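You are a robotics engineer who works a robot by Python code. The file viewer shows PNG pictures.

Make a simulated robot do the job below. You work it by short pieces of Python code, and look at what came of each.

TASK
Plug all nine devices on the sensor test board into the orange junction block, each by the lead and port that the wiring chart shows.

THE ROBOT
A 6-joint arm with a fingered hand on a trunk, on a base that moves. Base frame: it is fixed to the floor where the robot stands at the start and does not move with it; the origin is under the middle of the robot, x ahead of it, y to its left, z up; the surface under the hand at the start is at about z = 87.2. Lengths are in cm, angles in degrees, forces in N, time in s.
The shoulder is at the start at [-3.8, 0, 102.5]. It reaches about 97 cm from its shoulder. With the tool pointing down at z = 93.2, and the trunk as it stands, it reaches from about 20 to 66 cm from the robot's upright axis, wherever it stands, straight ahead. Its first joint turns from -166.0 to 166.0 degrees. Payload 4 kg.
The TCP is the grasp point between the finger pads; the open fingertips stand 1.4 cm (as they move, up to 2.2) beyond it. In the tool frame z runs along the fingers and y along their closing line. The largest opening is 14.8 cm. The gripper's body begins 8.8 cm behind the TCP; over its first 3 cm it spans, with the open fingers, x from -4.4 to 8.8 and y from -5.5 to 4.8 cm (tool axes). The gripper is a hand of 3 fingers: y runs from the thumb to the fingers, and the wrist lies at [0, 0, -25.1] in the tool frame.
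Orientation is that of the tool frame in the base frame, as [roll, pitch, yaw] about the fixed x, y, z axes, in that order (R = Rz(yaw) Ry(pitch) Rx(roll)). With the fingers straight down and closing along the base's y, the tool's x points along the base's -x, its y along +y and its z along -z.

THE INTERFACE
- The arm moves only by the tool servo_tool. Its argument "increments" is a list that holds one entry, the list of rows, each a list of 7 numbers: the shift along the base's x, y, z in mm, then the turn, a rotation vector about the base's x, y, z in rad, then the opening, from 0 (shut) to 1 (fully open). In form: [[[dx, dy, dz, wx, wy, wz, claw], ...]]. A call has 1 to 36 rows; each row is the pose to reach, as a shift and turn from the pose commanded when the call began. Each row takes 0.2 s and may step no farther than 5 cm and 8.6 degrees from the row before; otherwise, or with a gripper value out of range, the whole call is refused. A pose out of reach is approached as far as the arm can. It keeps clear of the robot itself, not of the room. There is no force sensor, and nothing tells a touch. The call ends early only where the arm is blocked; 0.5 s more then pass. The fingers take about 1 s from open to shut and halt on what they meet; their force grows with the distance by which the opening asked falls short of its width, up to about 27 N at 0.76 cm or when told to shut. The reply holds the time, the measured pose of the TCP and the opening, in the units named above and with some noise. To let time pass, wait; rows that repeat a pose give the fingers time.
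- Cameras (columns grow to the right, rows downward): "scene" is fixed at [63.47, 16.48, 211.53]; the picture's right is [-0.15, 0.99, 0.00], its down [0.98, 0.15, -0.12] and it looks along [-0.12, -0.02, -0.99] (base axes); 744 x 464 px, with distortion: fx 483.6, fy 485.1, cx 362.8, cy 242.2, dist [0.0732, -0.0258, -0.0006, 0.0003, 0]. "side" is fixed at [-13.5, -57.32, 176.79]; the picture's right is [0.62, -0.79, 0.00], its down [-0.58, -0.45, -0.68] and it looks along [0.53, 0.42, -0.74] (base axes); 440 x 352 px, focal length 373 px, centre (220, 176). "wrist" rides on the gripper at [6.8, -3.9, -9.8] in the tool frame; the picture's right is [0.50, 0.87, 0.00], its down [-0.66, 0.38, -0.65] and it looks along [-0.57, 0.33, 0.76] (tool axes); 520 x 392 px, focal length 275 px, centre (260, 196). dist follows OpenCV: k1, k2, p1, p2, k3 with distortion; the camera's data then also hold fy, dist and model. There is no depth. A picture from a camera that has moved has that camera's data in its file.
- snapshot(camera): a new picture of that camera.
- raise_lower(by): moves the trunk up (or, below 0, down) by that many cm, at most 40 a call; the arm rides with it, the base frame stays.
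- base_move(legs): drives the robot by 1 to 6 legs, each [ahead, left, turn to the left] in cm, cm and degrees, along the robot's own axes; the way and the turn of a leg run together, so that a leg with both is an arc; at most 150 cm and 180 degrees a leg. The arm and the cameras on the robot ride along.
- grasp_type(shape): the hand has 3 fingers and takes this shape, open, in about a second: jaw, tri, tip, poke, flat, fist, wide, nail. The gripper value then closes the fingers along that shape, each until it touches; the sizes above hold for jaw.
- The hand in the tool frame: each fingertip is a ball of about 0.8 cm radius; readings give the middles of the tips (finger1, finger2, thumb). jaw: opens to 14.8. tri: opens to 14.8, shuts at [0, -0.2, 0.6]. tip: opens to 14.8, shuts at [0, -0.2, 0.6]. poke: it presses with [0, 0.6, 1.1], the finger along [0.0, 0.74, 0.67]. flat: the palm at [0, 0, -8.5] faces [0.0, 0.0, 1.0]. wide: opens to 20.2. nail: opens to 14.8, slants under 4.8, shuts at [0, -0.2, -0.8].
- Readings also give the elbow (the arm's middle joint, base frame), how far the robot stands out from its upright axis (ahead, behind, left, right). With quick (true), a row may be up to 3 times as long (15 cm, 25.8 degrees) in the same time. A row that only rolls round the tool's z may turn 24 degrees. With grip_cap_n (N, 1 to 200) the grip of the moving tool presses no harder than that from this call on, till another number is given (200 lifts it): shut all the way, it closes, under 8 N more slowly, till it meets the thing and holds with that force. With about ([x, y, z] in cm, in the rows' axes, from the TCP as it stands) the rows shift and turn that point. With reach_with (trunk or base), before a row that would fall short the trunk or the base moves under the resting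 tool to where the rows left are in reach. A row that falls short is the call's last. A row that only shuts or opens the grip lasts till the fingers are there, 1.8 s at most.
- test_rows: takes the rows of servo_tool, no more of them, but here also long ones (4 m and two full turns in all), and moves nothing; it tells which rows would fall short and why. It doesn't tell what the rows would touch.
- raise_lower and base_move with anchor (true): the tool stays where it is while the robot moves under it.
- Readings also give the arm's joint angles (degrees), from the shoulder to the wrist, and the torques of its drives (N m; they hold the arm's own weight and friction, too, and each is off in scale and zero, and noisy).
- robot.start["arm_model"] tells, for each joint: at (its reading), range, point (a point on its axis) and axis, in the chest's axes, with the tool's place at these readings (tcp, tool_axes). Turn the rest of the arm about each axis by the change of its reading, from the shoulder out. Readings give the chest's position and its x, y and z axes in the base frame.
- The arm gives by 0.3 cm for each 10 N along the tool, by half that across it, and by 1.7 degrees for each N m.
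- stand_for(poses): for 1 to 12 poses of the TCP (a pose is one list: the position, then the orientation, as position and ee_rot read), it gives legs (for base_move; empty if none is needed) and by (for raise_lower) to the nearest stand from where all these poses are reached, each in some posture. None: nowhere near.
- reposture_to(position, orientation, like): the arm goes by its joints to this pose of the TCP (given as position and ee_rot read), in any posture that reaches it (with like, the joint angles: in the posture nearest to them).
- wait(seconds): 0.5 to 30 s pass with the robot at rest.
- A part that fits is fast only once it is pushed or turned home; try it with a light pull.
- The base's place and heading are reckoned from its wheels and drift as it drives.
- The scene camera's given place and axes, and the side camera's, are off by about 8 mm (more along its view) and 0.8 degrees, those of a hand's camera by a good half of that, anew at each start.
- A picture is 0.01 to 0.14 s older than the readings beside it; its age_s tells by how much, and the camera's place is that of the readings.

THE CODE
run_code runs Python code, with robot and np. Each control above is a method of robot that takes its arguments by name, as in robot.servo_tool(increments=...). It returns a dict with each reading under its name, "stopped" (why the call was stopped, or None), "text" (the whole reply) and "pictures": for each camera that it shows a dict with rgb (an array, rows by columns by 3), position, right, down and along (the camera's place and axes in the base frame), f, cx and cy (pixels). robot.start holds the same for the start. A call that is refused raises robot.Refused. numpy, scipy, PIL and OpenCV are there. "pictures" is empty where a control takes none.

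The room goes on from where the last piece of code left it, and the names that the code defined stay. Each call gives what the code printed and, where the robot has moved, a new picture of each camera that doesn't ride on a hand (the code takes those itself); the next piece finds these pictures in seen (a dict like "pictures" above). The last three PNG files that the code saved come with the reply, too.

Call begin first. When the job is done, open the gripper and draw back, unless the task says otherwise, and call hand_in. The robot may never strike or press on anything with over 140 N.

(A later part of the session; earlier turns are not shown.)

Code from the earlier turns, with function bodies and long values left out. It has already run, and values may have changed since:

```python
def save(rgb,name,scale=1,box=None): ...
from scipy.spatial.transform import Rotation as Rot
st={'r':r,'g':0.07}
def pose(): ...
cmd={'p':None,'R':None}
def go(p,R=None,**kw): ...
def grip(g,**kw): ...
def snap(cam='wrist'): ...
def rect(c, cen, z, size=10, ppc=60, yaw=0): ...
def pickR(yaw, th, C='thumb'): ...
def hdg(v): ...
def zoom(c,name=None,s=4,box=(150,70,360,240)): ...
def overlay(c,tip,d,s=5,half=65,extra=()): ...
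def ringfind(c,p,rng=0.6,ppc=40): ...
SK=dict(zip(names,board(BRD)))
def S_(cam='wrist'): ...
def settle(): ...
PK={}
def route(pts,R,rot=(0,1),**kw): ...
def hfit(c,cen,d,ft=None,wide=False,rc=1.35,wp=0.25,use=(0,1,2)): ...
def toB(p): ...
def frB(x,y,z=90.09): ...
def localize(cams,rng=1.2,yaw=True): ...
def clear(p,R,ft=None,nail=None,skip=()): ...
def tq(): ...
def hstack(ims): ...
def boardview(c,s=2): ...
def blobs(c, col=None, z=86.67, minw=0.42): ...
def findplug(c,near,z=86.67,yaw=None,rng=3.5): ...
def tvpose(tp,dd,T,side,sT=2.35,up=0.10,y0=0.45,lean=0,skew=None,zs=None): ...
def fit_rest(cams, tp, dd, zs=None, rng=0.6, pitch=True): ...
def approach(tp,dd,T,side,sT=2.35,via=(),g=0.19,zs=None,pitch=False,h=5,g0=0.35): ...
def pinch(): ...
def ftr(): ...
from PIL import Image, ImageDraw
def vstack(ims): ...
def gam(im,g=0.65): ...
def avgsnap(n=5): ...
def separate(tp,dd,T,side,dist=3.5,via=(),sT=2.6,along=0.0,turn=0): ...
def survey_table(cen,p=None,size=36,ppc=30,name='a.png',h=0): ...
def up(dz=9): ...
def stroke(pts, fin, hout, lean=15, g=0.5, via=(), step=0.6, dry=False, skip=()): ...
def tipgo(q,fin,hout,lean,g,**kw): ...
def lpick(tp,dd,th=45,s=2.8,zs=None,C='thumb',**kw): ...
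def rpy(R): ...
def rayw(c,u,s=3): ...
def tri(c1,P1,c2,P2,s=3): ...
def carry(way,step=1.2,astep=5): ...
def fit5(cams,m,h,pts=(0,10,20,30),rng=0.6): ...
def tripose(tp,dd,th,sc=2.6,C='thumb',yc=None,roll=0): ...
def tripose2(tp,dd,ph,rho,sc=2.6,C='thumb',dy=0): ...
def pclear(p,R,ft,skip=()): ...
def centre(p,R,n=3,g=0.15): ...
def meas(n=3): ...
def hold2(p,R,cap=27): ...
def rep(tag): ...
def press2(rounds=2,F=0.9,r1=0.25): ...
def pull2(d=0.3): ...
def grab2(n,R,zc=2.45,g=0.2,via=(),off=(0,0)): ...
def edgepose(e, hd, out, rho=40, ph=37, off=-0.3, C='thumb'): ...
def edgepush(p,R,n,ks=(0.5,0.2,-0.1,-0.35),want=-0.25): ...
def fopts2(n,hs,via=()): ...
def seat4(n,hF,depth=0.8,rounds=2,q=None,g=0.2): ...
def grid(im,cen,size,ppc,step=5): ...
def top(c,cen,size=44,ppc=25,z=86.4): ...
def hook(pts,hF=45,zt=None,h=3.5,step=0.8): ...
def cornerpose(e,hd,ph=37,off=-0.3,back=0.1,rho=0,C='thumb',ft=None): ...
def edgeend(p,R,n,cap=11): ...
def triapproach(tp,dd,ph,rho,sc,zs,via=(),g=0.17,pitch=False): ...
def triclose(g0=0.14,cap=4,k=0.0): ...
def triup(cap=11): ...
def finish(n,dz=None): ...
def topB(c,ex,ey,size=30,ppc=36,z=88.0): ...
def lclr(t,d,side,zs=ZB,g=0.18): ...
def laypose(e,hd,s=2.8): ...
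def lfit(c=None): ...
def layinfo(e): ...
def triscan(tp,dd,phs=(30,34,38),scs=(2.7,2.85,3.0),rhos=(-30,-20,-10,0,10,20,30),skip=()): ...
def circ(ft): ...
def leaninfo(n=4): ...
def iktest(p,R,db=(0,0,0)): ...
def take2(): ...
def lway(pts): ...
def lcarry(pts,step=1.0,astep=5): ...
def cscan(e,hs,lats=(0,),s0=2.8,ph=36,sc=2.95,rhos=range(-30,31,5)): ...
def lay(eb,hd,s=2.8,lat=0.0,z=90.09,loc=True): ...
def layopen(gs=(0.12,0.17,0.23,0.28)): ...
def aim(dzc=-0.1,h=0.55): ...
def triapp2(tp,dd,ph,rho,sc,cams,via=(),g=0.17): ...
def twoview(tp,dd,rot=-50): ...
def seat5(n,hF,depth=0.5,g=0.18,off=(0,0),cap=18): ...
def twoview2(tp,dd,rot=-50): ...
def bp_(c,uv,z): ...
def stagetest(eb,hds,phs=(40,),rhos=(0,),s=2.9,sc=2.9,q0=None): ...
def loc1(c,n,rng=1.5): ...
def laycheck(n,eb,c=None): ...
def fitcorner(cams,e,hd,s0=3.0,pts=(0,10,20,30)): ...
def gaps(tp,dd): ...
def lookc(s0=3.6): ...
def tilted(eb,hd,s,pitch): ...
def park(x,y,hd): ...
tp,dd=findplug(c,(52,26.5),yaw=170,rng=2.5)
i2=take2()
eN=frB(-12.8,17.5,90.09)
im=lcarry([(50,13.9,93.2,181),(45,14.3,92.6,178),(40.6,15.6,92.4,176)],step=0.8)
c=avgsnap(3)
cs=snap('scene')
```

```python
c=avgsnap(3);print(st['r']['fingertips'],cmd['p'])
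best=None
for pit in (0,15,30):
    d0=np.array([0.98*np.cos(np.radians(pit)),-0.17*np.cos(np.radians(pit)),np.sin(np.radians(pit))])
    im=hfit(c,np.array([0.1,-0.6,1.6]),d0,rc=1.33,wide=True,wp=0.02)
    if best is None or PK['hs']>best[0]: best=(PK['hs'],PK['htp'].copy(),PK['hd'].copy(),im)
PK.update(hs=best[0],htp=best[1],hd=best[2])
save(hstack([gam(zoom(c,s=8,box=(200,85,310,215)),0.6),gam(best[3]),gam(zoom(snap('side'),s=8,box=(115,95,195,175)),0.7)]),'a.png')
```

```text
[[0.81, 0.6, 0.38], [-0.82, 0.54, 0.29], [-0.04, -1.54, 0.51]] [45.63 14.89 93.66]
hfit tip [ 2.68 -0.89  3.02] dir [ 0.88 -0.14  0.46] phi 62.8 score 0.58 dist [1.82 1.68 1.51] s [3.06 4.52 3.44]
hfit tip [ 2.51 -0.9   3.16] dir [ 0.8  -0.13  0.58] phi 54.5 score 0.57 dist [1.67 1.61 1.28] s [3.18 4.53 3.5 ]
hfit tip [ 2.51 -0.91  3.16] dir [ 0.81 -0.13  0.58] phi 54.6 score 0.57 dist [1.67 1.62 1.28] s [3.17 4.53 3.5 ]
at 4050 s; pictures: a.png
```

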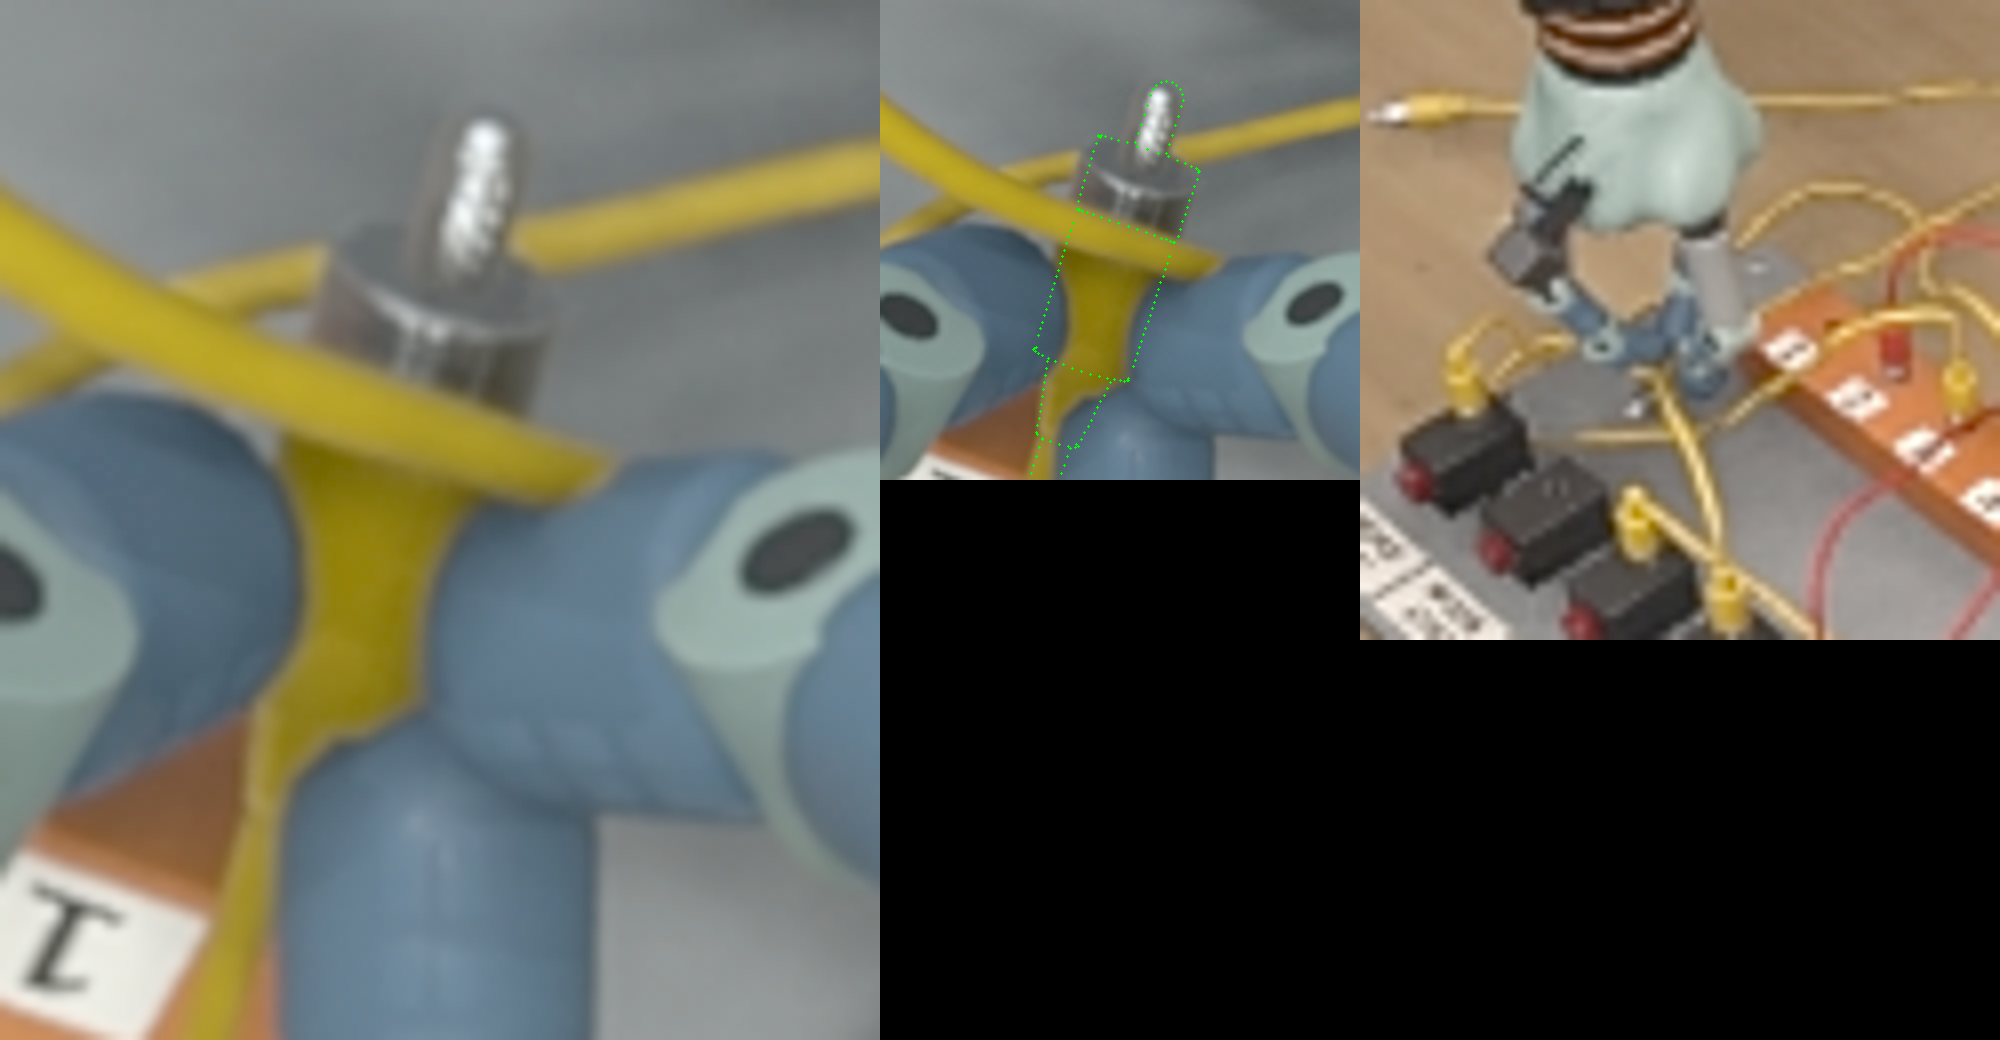

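```python
p0=cmd['p'].copy();ims=[]
for dx,dz in ((1.5,0),(3.5,0.15),(5.5,0.3),(7.6,0.3)):
    go(p0+[dx,0.05*dx,dz],step=0.4,hold=1);c=S_();ims.append(gam(zoom(c,s=3,box=(170,60,330,240)),0.7));print(ftr())
    if ftr().max()<1.15: break
save(vstack([hstack(ims),gam(zoom(c,s=2,box=(0,0,520,392)))]),'a.png')
```

```text
[0.94 0.97 1.54]
[0.94 0.97 1.54]
[0.94 0.97 1.54]
[0.94 0.97 1.54]
at 4057 s; pictures: scene, side, a.png
```

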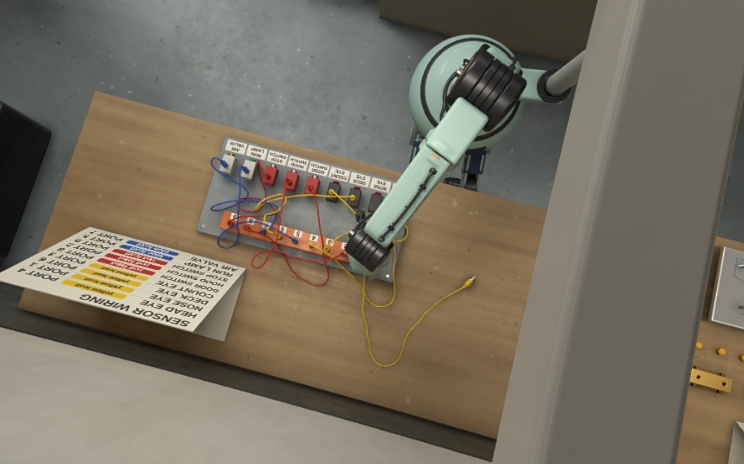

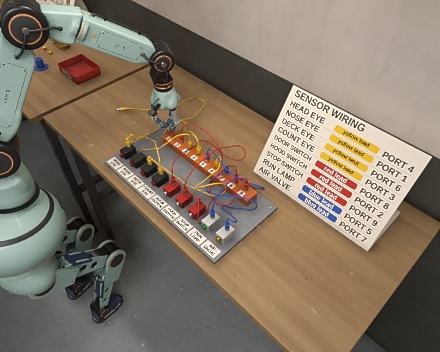

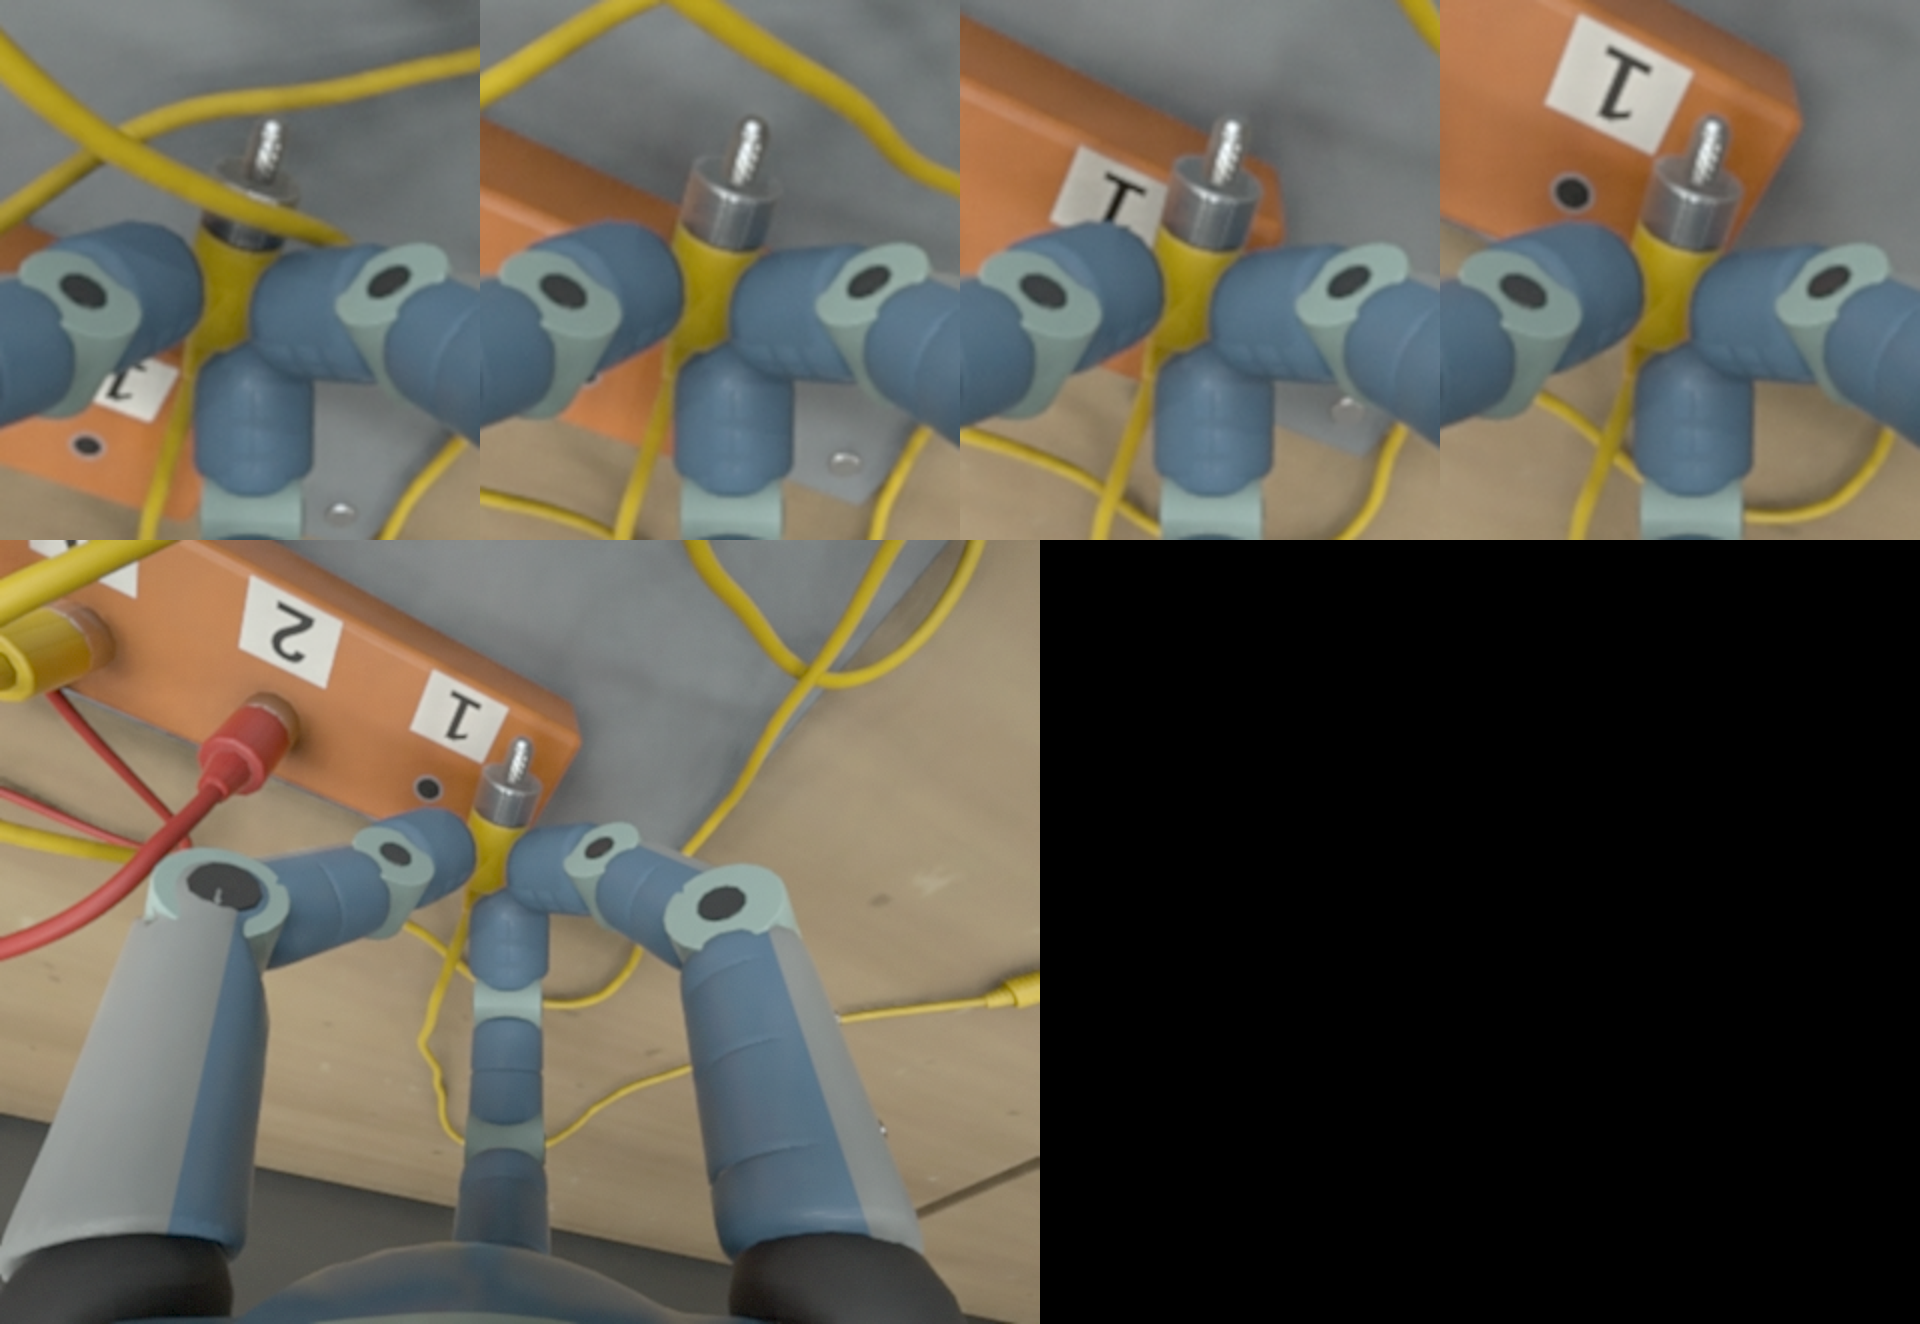

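```python
c=avgsnap(3);best=None
for pit in (0,15,30):
    d0=np.array([0.98*np.cos(np.radians(pit)),-0.17*np.cos(np.radians(pit)),np.sin(np.radians(pit))])
    im=hfit(c,np.array([0.3,-0.6,1.6]),d0,rc=1.33,wide=True,wp=0.02)
    if best is None or PK['hs']>best[0]: best=(PK['hs'],PK['htp'].copy(),PK['hd'].copy(),im)
PK.update(hs=best[0],htp=best[1],hd=best[2]);P_,R_=pose();t=P_+R_@PK['htp'];d=R_@PK['hd'];print(toB(t),toB(t-3.6*d),hdg(d),d)
loc1(c,'p1',0.4);save(gam(best[3]),'a.png')
```

```text
hfit tip [ 3.17 -1.24  1.32] dir [ 0.98 -0.22  0.  ] phi 89.9 score 0.72 dist [1.53 1.54 1.29] s [2.79 4.24 3.07]
hfit tip [ 3.19 -1.25  1.27] dir [ 0.98 -0.22 -0.  ] phi 90.2 score 0.72 dist [1.52 1.54 1.27] s [2.81 4.26 3.08]
hfit tip [ 3.18 -1.24  1.3 ] dir [ 0.98 -0.22 -0.  ] phi 90.0 score 0.72 dist [1.52 1.54 1.28] s [2.8  4.25 3.07]
[-3.17 17.94 92.76] [ 0.38 18.53 92.75] -179.1647355122918 [-1.   -0.01  0.  ]
p1 [ 0.06 -0.06  0.  ] 1.67
at 4057 s; pictures: a.png
```

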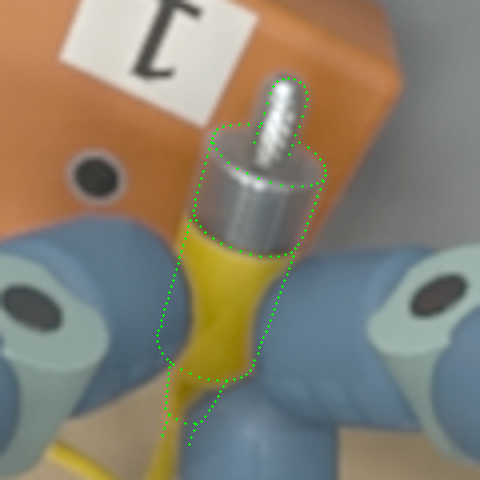

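```python
R=cmd['R'];mid=frB(-0.9,18.0,90.09+0.66);p=mid-R@(PK['htp']-2.4*PK['hd'])-[0.2,0,0]
print(p,clear(p,R))
go(p+[0,0,0.6],R,step=0.4,hold=1);go(p+[0,0,-0.15],R,step=0.2,hold=2);print(pose()[0]-cmd['p']);ims=[]
for g in (0.13,0.175):
    grip(g);c=S_()
c=avgsnap(3);R_=pose()[1]
tp,dd,s=fit_rest([c],pose()[0]+R_@PK['htp'],R_@PK['hd'],90.09,0.6,False);print(toB(tp),hdg(dd),s,gaps(tp,dd))
p,R=tvpose(tp,dd,'thumb',1,2.35,zs=90.09);print(p-cmd['p'],np.degrees(Rot.from_matrix(R@cmd['R'].T).as_rotvec()))
save(hstack([overlay(c,tp,dd,s=5,half=60),c['rgb']]),'a.png')
```

```text
[53.35 14.97 92.03] (0.63, 'block', 14)
[0.33 0.09 0.18]
[-3.13 17.39 90.75] -170.64109339825012 0.7407484887596136 ['s 2.39 d 1.96', 's 5.51 d 0.88', 's 2.80 d 1.62']
[-0.76  0.04 -0.44] [-0.    0.   11.31]
at 4061 s; pictures: scene, side, a.png
```

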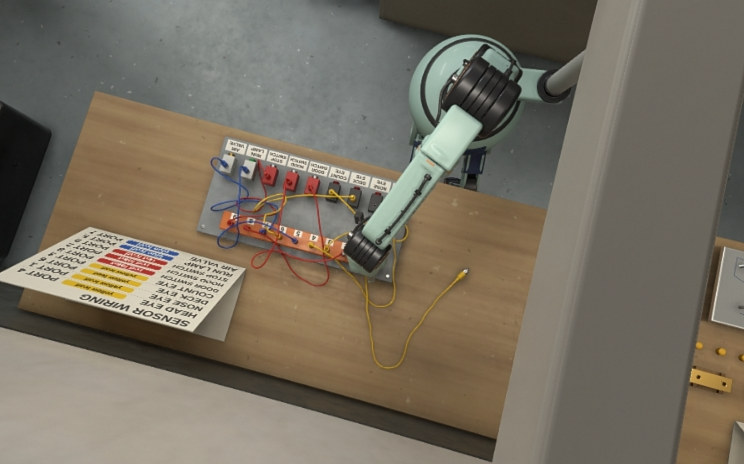

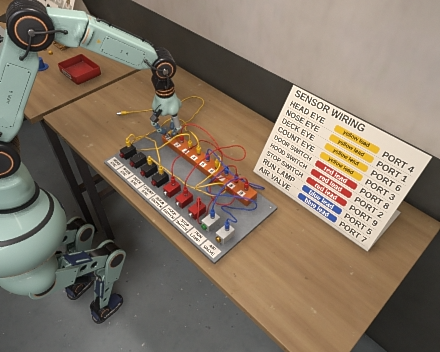

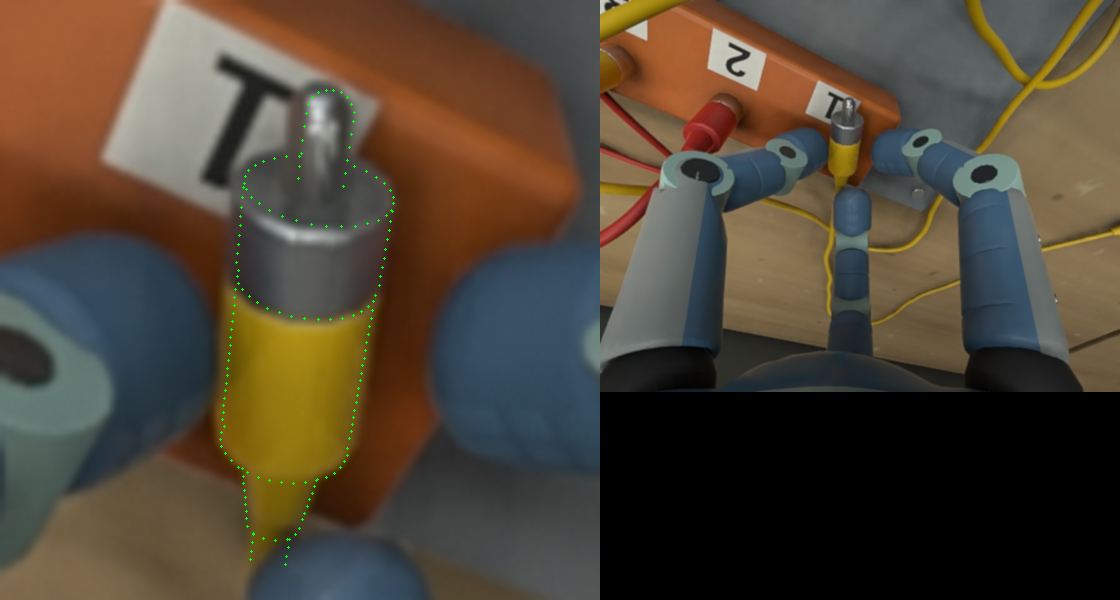

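```python
grip(0.19);p,R=tvpose(tp,dd,'thumb',1,2.25,zs=90.09);print(clear(p+[0,0,0.2],R,skip=('block',)))
off=np.array([0.25,0,0])
go(p-off+[0,0,0.4],R,step=0.25,astep=3,hold=2);settle();c=avgsnap(3)
tp,dd,s=fit_rest([c],tp,dd,90.09,0.6,False);p,R=tvpose(tp,dd,'thumb',1,2.25,zs=90.09);print(toB(tp),hdg(dd),s,gaps(tp,dd),pose()[0]-cmd['p'])
i1=overlay(c,tp,dd,s=4,half=60)
PK.update(tp=tp,dd=dd,T='thumb',side=1,sT=2.25,p=p-off*0.8,R=R,low=c,zs=90.09)
i2=take2();save(hstack([i1,i2]),'a.png');print(ftr())
```

```text
(0.33, 'plug p2', 17)
[-3.14 17.28 90.75] -170.73101888317265 0.7255544647061816 ['s 0.74 d 1.96', 's 4.58 d 1.35', 's 2.05 d 1.73'] [ 0.35 -0.03  0.06]
press 0.29 0.64 cap2 [ 1.32  0.84 -1.44  0.9   0.04 -1.69] cap [ 1.09  0.75 -1.27  0.85  0.07 -1.54]
hfit tip [ 2.73 -0.91  1.15] dir [ 0.98 -0.17  0.01] phi 89.2 score 0.76 dist [1.49 1.42 1.24] s [1.79 4.17 2.59]
U-T offset 0.80 (T 2.59 U 1.79 L 4.17) pinch s 2.19 off 0.57 gap 2.61
hfit tip [ 2.47 -1.07  0.06] dir [ 0.92 -0.21 -0.33] phi 109.4 score 0.52 dist [1.46 1.42 1.09] s [1.68 3.91 2.36]
(np.float64(2.01997334956688), np.float64(0.1995509168758742), np.float64(2.6078535234939864))
[1.4  1.44 1.59]
at 4072 s; pictures: scene, side, a.png
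```

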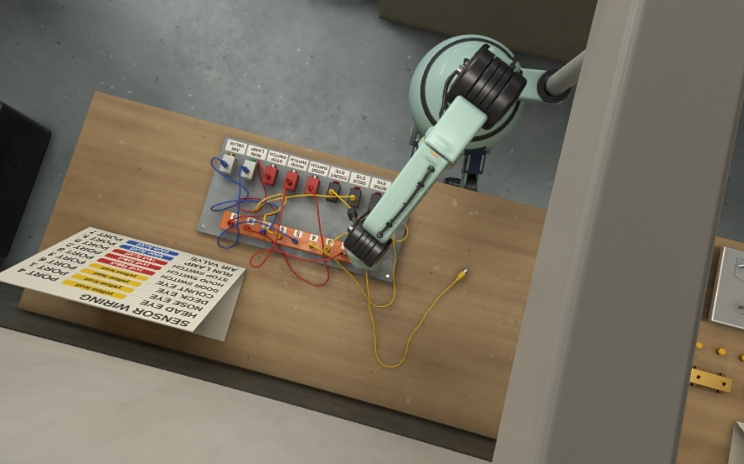

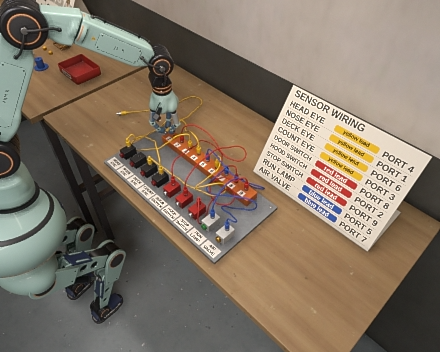

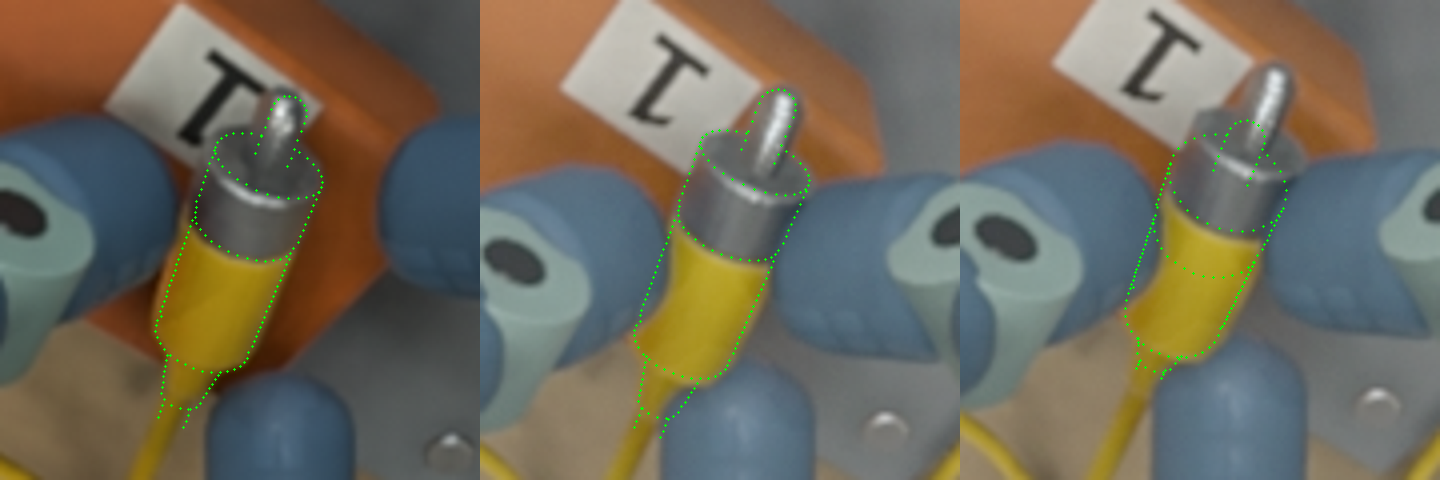

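```python
PK.update(htp=np.array([2.73,-0.91,1.15]),hd=np.array([0.985,-0.17,0.01]));lfit()
im=lcarry([(52,15,96.5,184),(48,15.5,97,182)]);cA=avgsnap(3)
im=lcarry([(43.5,15.5,97,180)]);cB=avgsnap(3)
def ana(z,cen=(44,17),size=16,ppc=30):
    a=np.asarray(rect(cA,np.array([*cen,z]),z,size=size,ppc=ppc)).astype(float);b=np.asarray(rect(cB,np.array([*cen,z]),z,size=size,ppc=ppc)).astype(float)
    y=lambda x:np.clip((np.minimum(x[...,0],x[...,1])-x[...,2])*3,0,255)
    return grid(Image.fromarray(np.dstack([y(a),y(b),y(b)]).astype(np.uint8)),cen,size,ppc)
save(vstack([hstack([ana(z) for z in (88,89,90,91)]),hstack([ana(92),ana(93),cA['rgb'],cB['rgb'][:,:440]])]),'a.png')
```

```text
hfit tip [ 2.72 -0.9   1.17] dir [ 0.99 -0.17  0.01] phi 89.2 score 0.76 dist [1.49 1.42 1.25] s [1.78 4.16 2.58]
None [  32.    7.  105.    7.   60. -118.] [(4.57, 'plug p2'), (6.53, 'plug p2')]
hfit tip [ 2.67 -0.89  1.3 ] dir [ 0.98 -0.17  0.05] phi 87.3 score 0.78 dist [1.52 1.4  1.28] s [1.74 4.12 2.55]
hfit tip [ 2.65 -0.86  1.31] dir [ 0.99 -0.16  0.03] phi 88.2 score 0.74 dist [1.53 1.4  1.31] s [1.7  4.08 2.52]
None [  36.    1.  112.    8.   58. -121.] [(5.16, 'plug HEAD')]
hfit tip [ 2.63 -0.84  1.36] dir [ 0.99 -0.16  0.04] phi 87.9 score 0.73 dist [1.54 1.4  1.33] s [1.68 4.07 2.51]
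at 4078 s; pictures: scene, side, a.png
```

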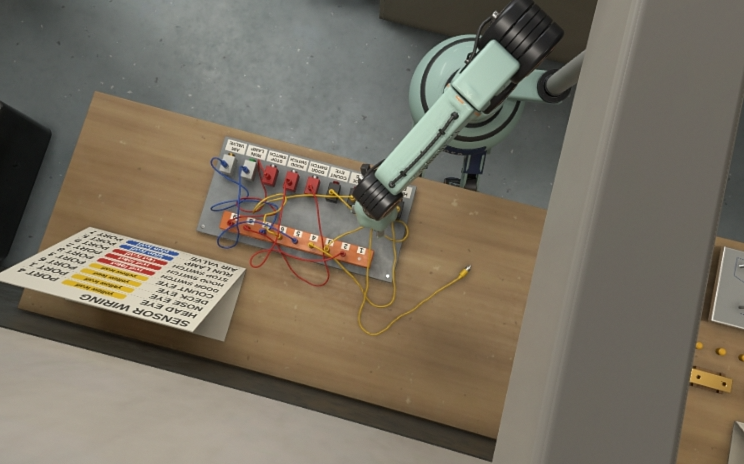

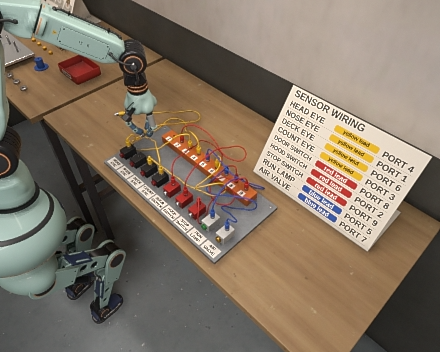

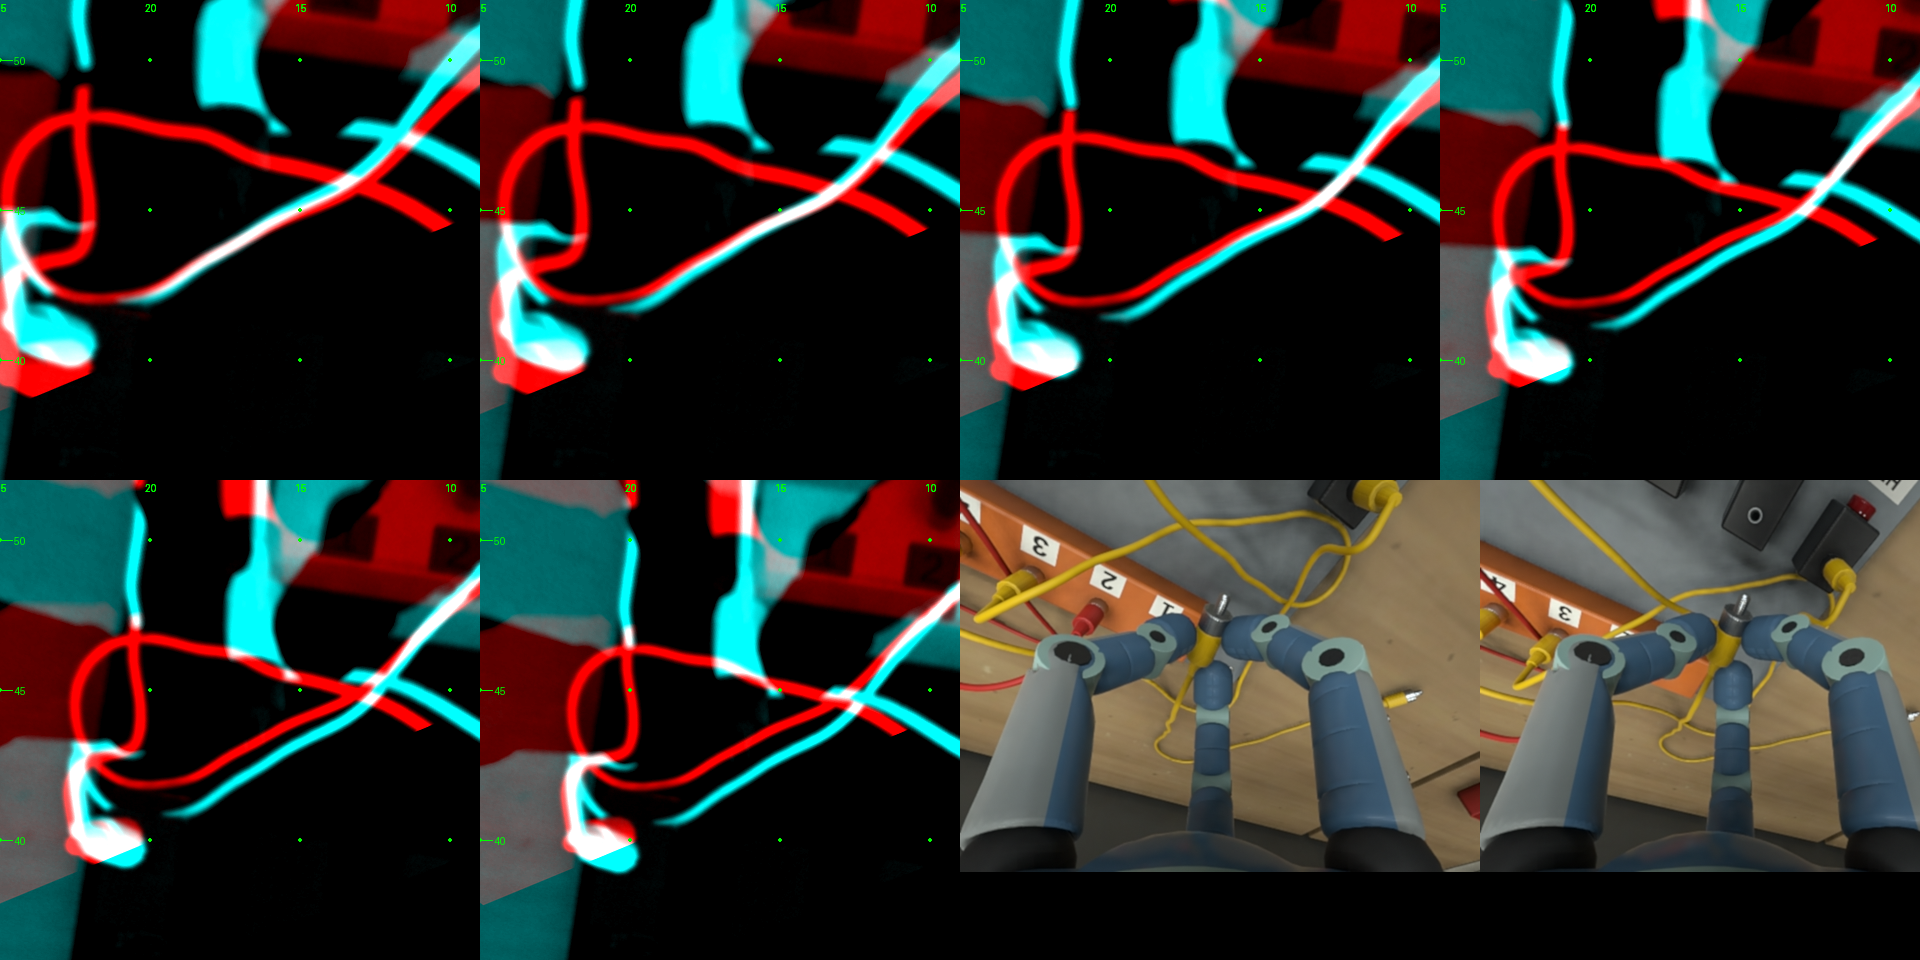

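```python
im=lcarry([(40.0,15.7,95.5,180),(40.6,15.7,92.4,180)],step=0.8)
c=avgsnap(3);loc1(c,'NOSE',0.5);cs=snap('scene')
save(hstack([boardview(c,2),top(cs,(58,22),size=40,ppc=19,z=88.5)]),'a.png');print(ftr(),pinch())
```

```text
None [  38.    2.  120.    9.   49. -125.] [(3.76, 'plug HEAD'), (2.11, 'plug HEAD')]
hfit tip [ 2.77 -0.94  0.9 ] dir [ 0.98 -0.17 -0.06] phi 93.7 score 0.72 dist [1.46 1.46 1.21] s [1.79 4.17 2.6 ]
hfit tip [ 2.75 -0.93  1.14] dir [ 0.98 -0.17  0.01] phi 89.2 score 0.76 dist [1.46 1.45 1.23] s [1.89 4.19 2.61]
NOSE [0.01 0.16 0.  ] 1.43
[1.33 1.44 1.59] (np.float64(2.2508704941847526), np.float64(0.5418657247069918), np.float64(2.5604296514452414))
at 4081 s; pictures: scene, side, a.png
```

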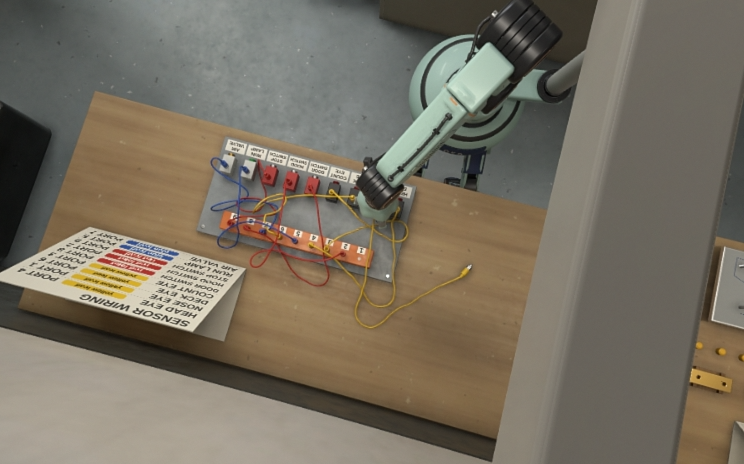

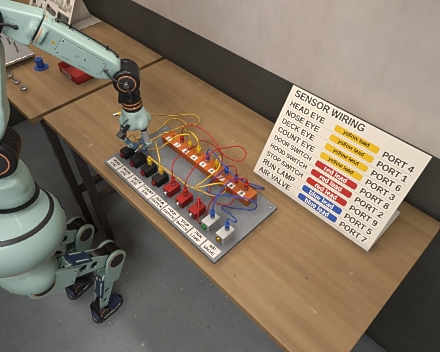

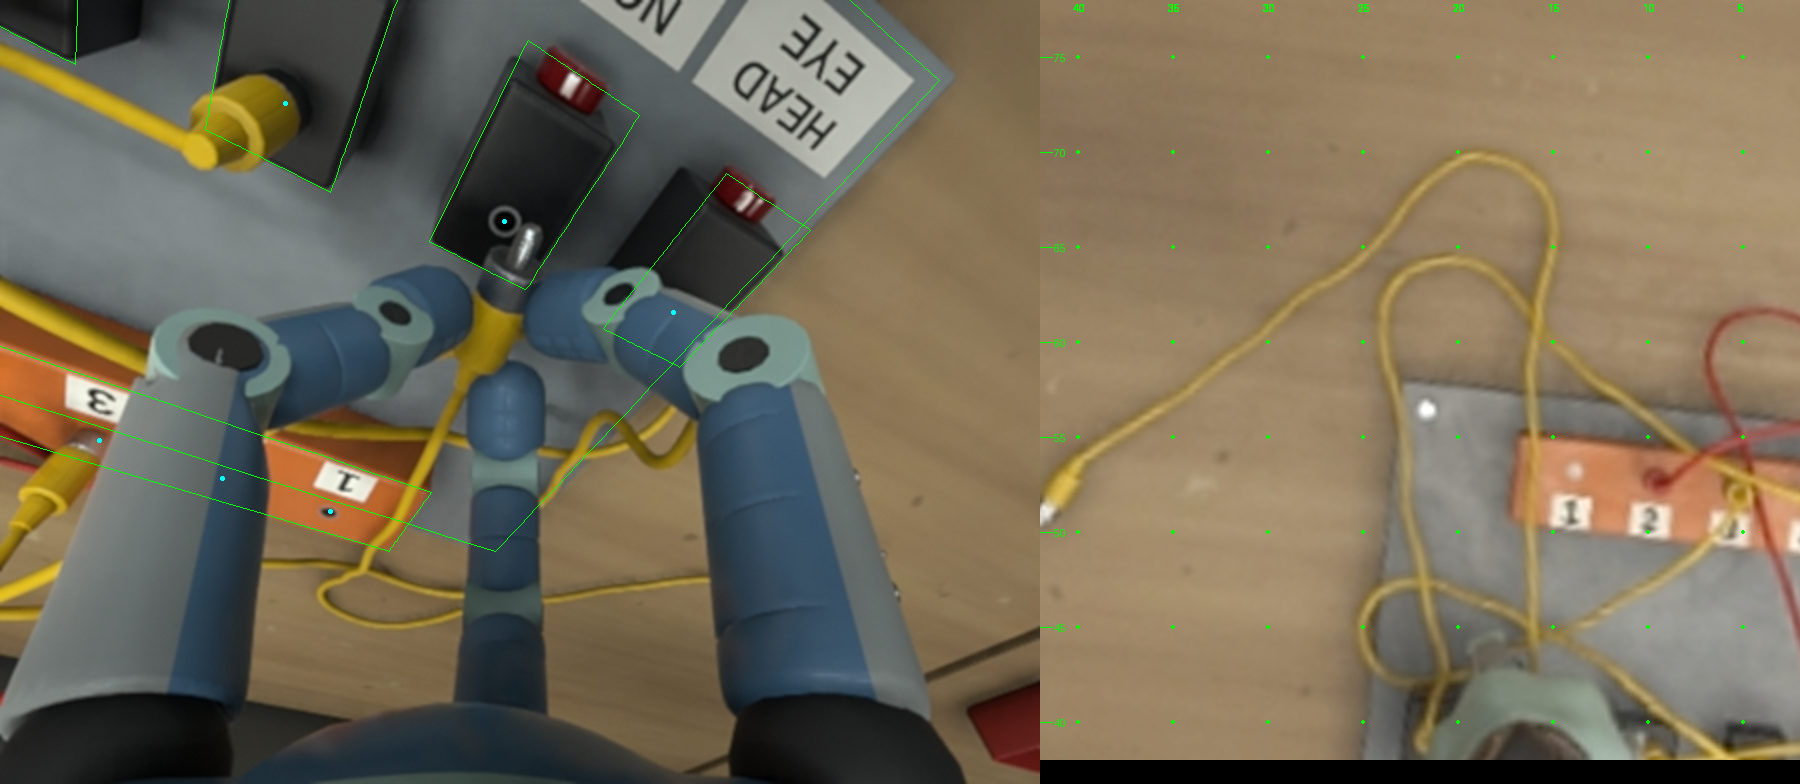

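```python
EB=(-12.8,17.6);e=frB(*EB,90.09)
im=lay(EB,179,s=2.55,lat=0.0,loc=False)
def lookN(s0=2.5):
    c=avgsnap(3);q,sr=ringfind(c,SK['NOSE'],0.4);off=(q-SK['NOSE'])*(sr>1.1);t2,d2=fitcorner([c],e+off,179,s0,pts=(-10,0,10));print(off.round(2),round(sr,2),gaps(t2,d2));return c,t2,d2
c,t2,d2=lookN();save(hstack([im,overlay(c,t2,d2,s=5,half=60)]),'a.png')
```

```text
hfit tip [ 2.78 -0.94  1.1 ] dir [ 0.98 -0.17  0.01] phi 89.3 score 0.75 dist [1.45 1.46 1.21] s [1.91 4.22 2.64]
hfit tip [ 2.77 -0.94  1.12] dir [ 0.98 -0.17  0.02] phi 88.9 score 0.76 dist [1.45 1.45 1.21] s [1.91 4.21 2.64]
hfit tip [ 2.77 -0.94  1.12] dir [ 0.98 -0.17  0.02] phi 88.9 score 0.75 dist [1.45 1.45 1.21] s [1.91 4.21 2.64]
[41.17 16.45 91.73] (0.26, 'NOSE', 14)
err [ 0.29  0.04 -0.09] corner at s 2.25 lateral 0.05 (left +) axis z 91.02
err [ 0.26 -0.14  0.13] corner at s 2.51 lateral -0.18 (left +) axis z 90.78
s 2.43 lat -0.00 hd 178.6 pitch up 0.3 score 0.77
[-0.  0.  0.] 1.08 ['s 1.76 d 1.36', 's 4.16 d 1.04', 's 2.59 d 1.34']
at 4086 s; pictures: scene, side, a.png
```

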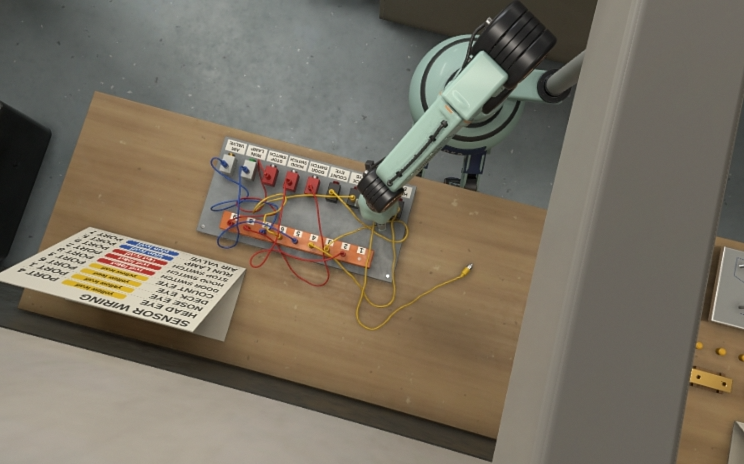

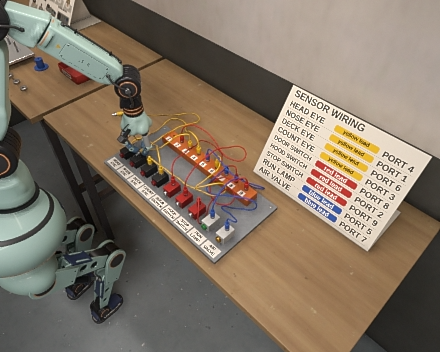

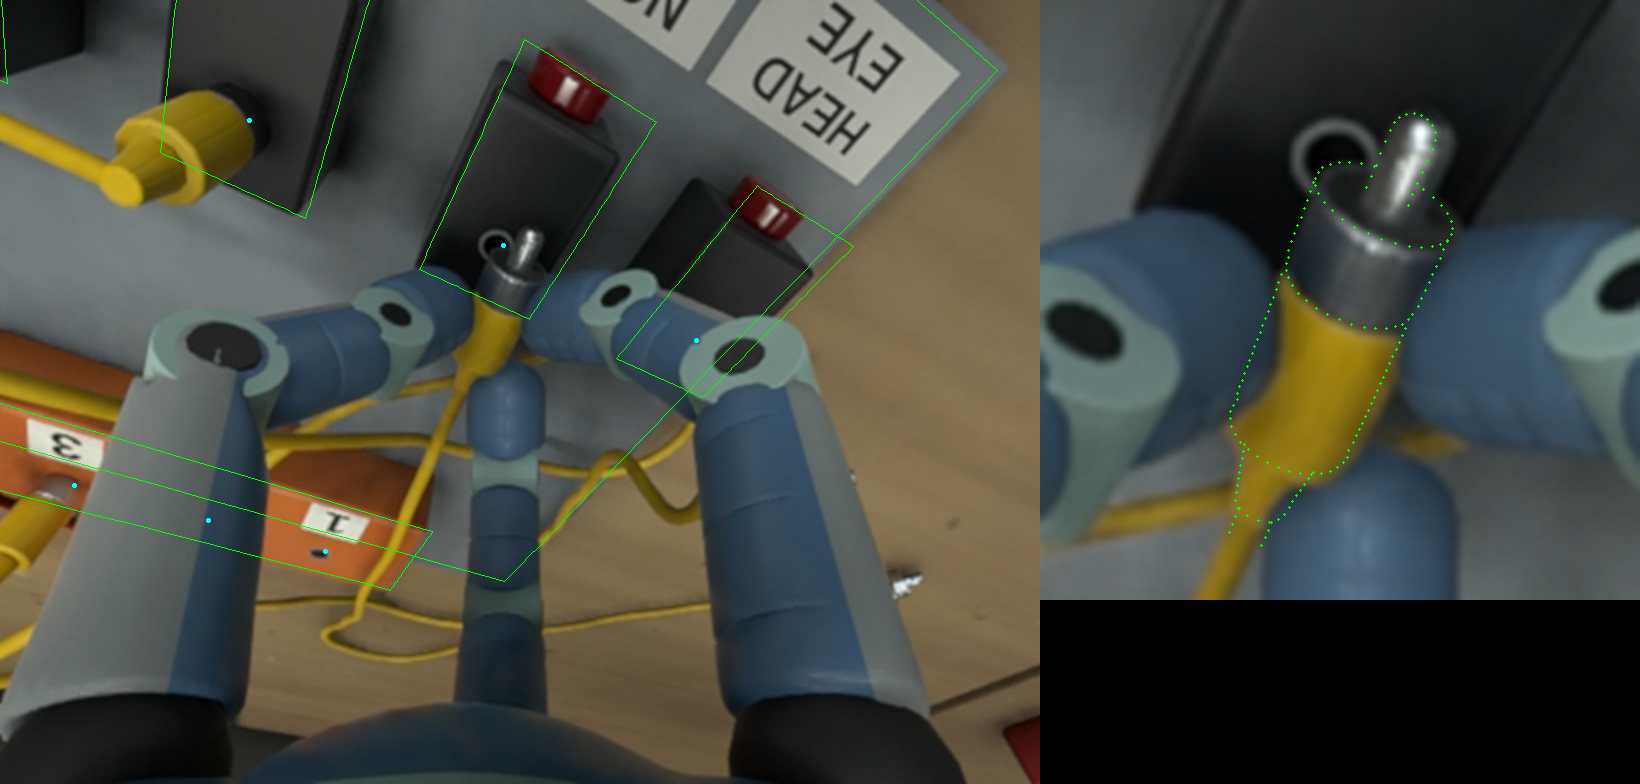

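```python
ims=[];tA=t2.copy()
for g in (0.15,0.18,0.22,0.27):
    grip(g);robot.wait(seconds=0.5);c,t2,d2=lookN();ims.append(overlay(c,t2,d2,s=4,half=60))
    if np.linalg.norm((t2-tA)[:2])>0.45: print('moved');break
save(hstack(ims),'a.png')
```

```text
s 2.20 lat -0.43 hd 178.1 pitch up -0.3 score 0.82
[-0.18  0.41  0.  ] 1.17 ['s 1.69 d 1.49', 's 4.26 d 1.09', 's 2.49 d 1.48']
s 2.22 lat -0.27 hd 180.1 pitch up 0.5 score 0.82
[-0.19  0.19  0.  ] 1.17 ['s 1.27 d 1.74', 's 4.70 d 1.19', 's 2.45 d 1.71']
s 2.25 lat -0.01 hd 186.6 pitch up -0.7 score 0.83
[-0.37 -0.25  0.  ] 1.18 ['s 1.45 d 2.23', 's 5.42 d 0.96', 's 2.41 d 1.98']
moved
at 4090 s; pictures: scene, side, a.png
```

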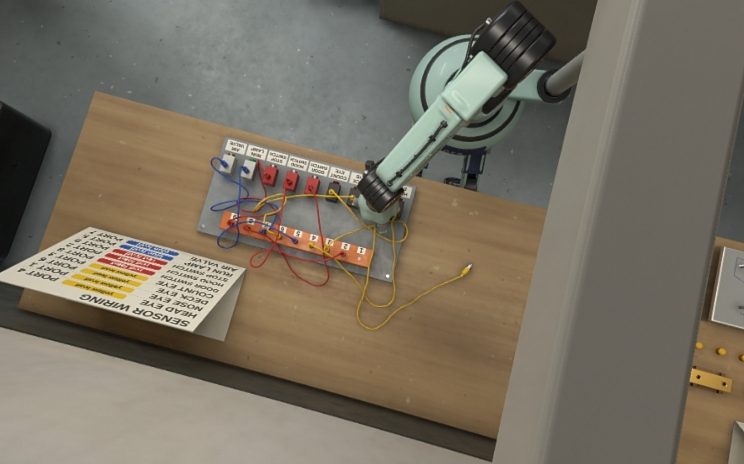

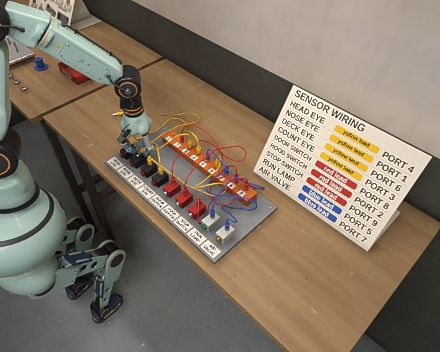

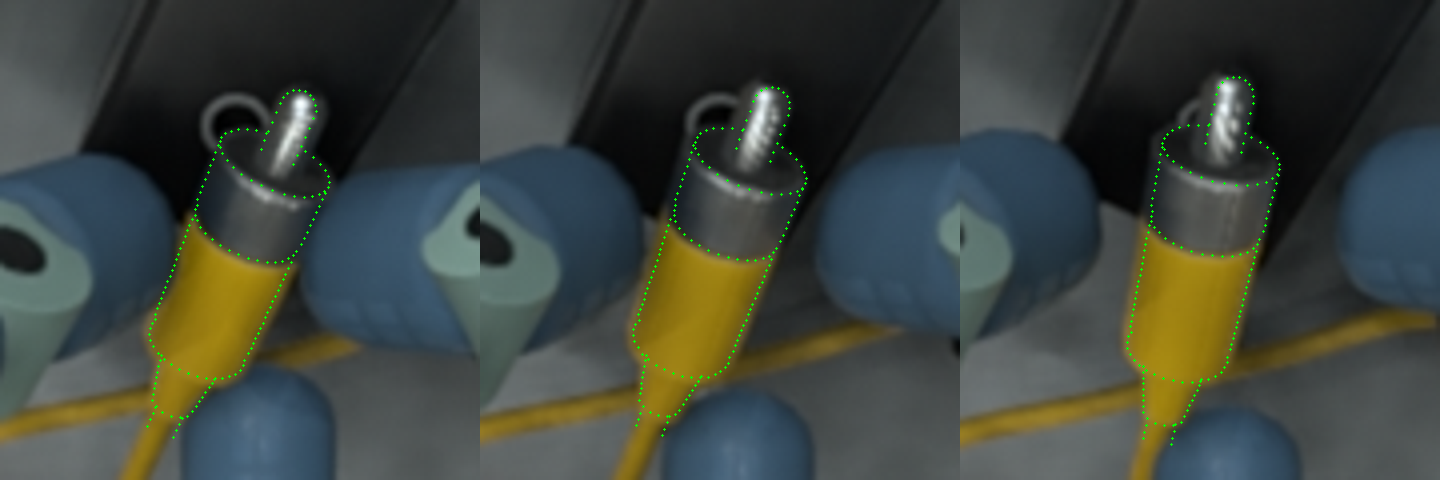

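```python
c=avgsnap(3);cs=snap('scene');print(toB(t2),toB(t2-4.64*d2))
save(hstack([boardview(c,2),top(cs,(52,18),size=26,ppc=30,z=90.2)]),'a.png')
```

```text
[-15.3   16.7   90.71] [-10.82  17.92  90.77]
at 4090 s; pictures: a.png
```

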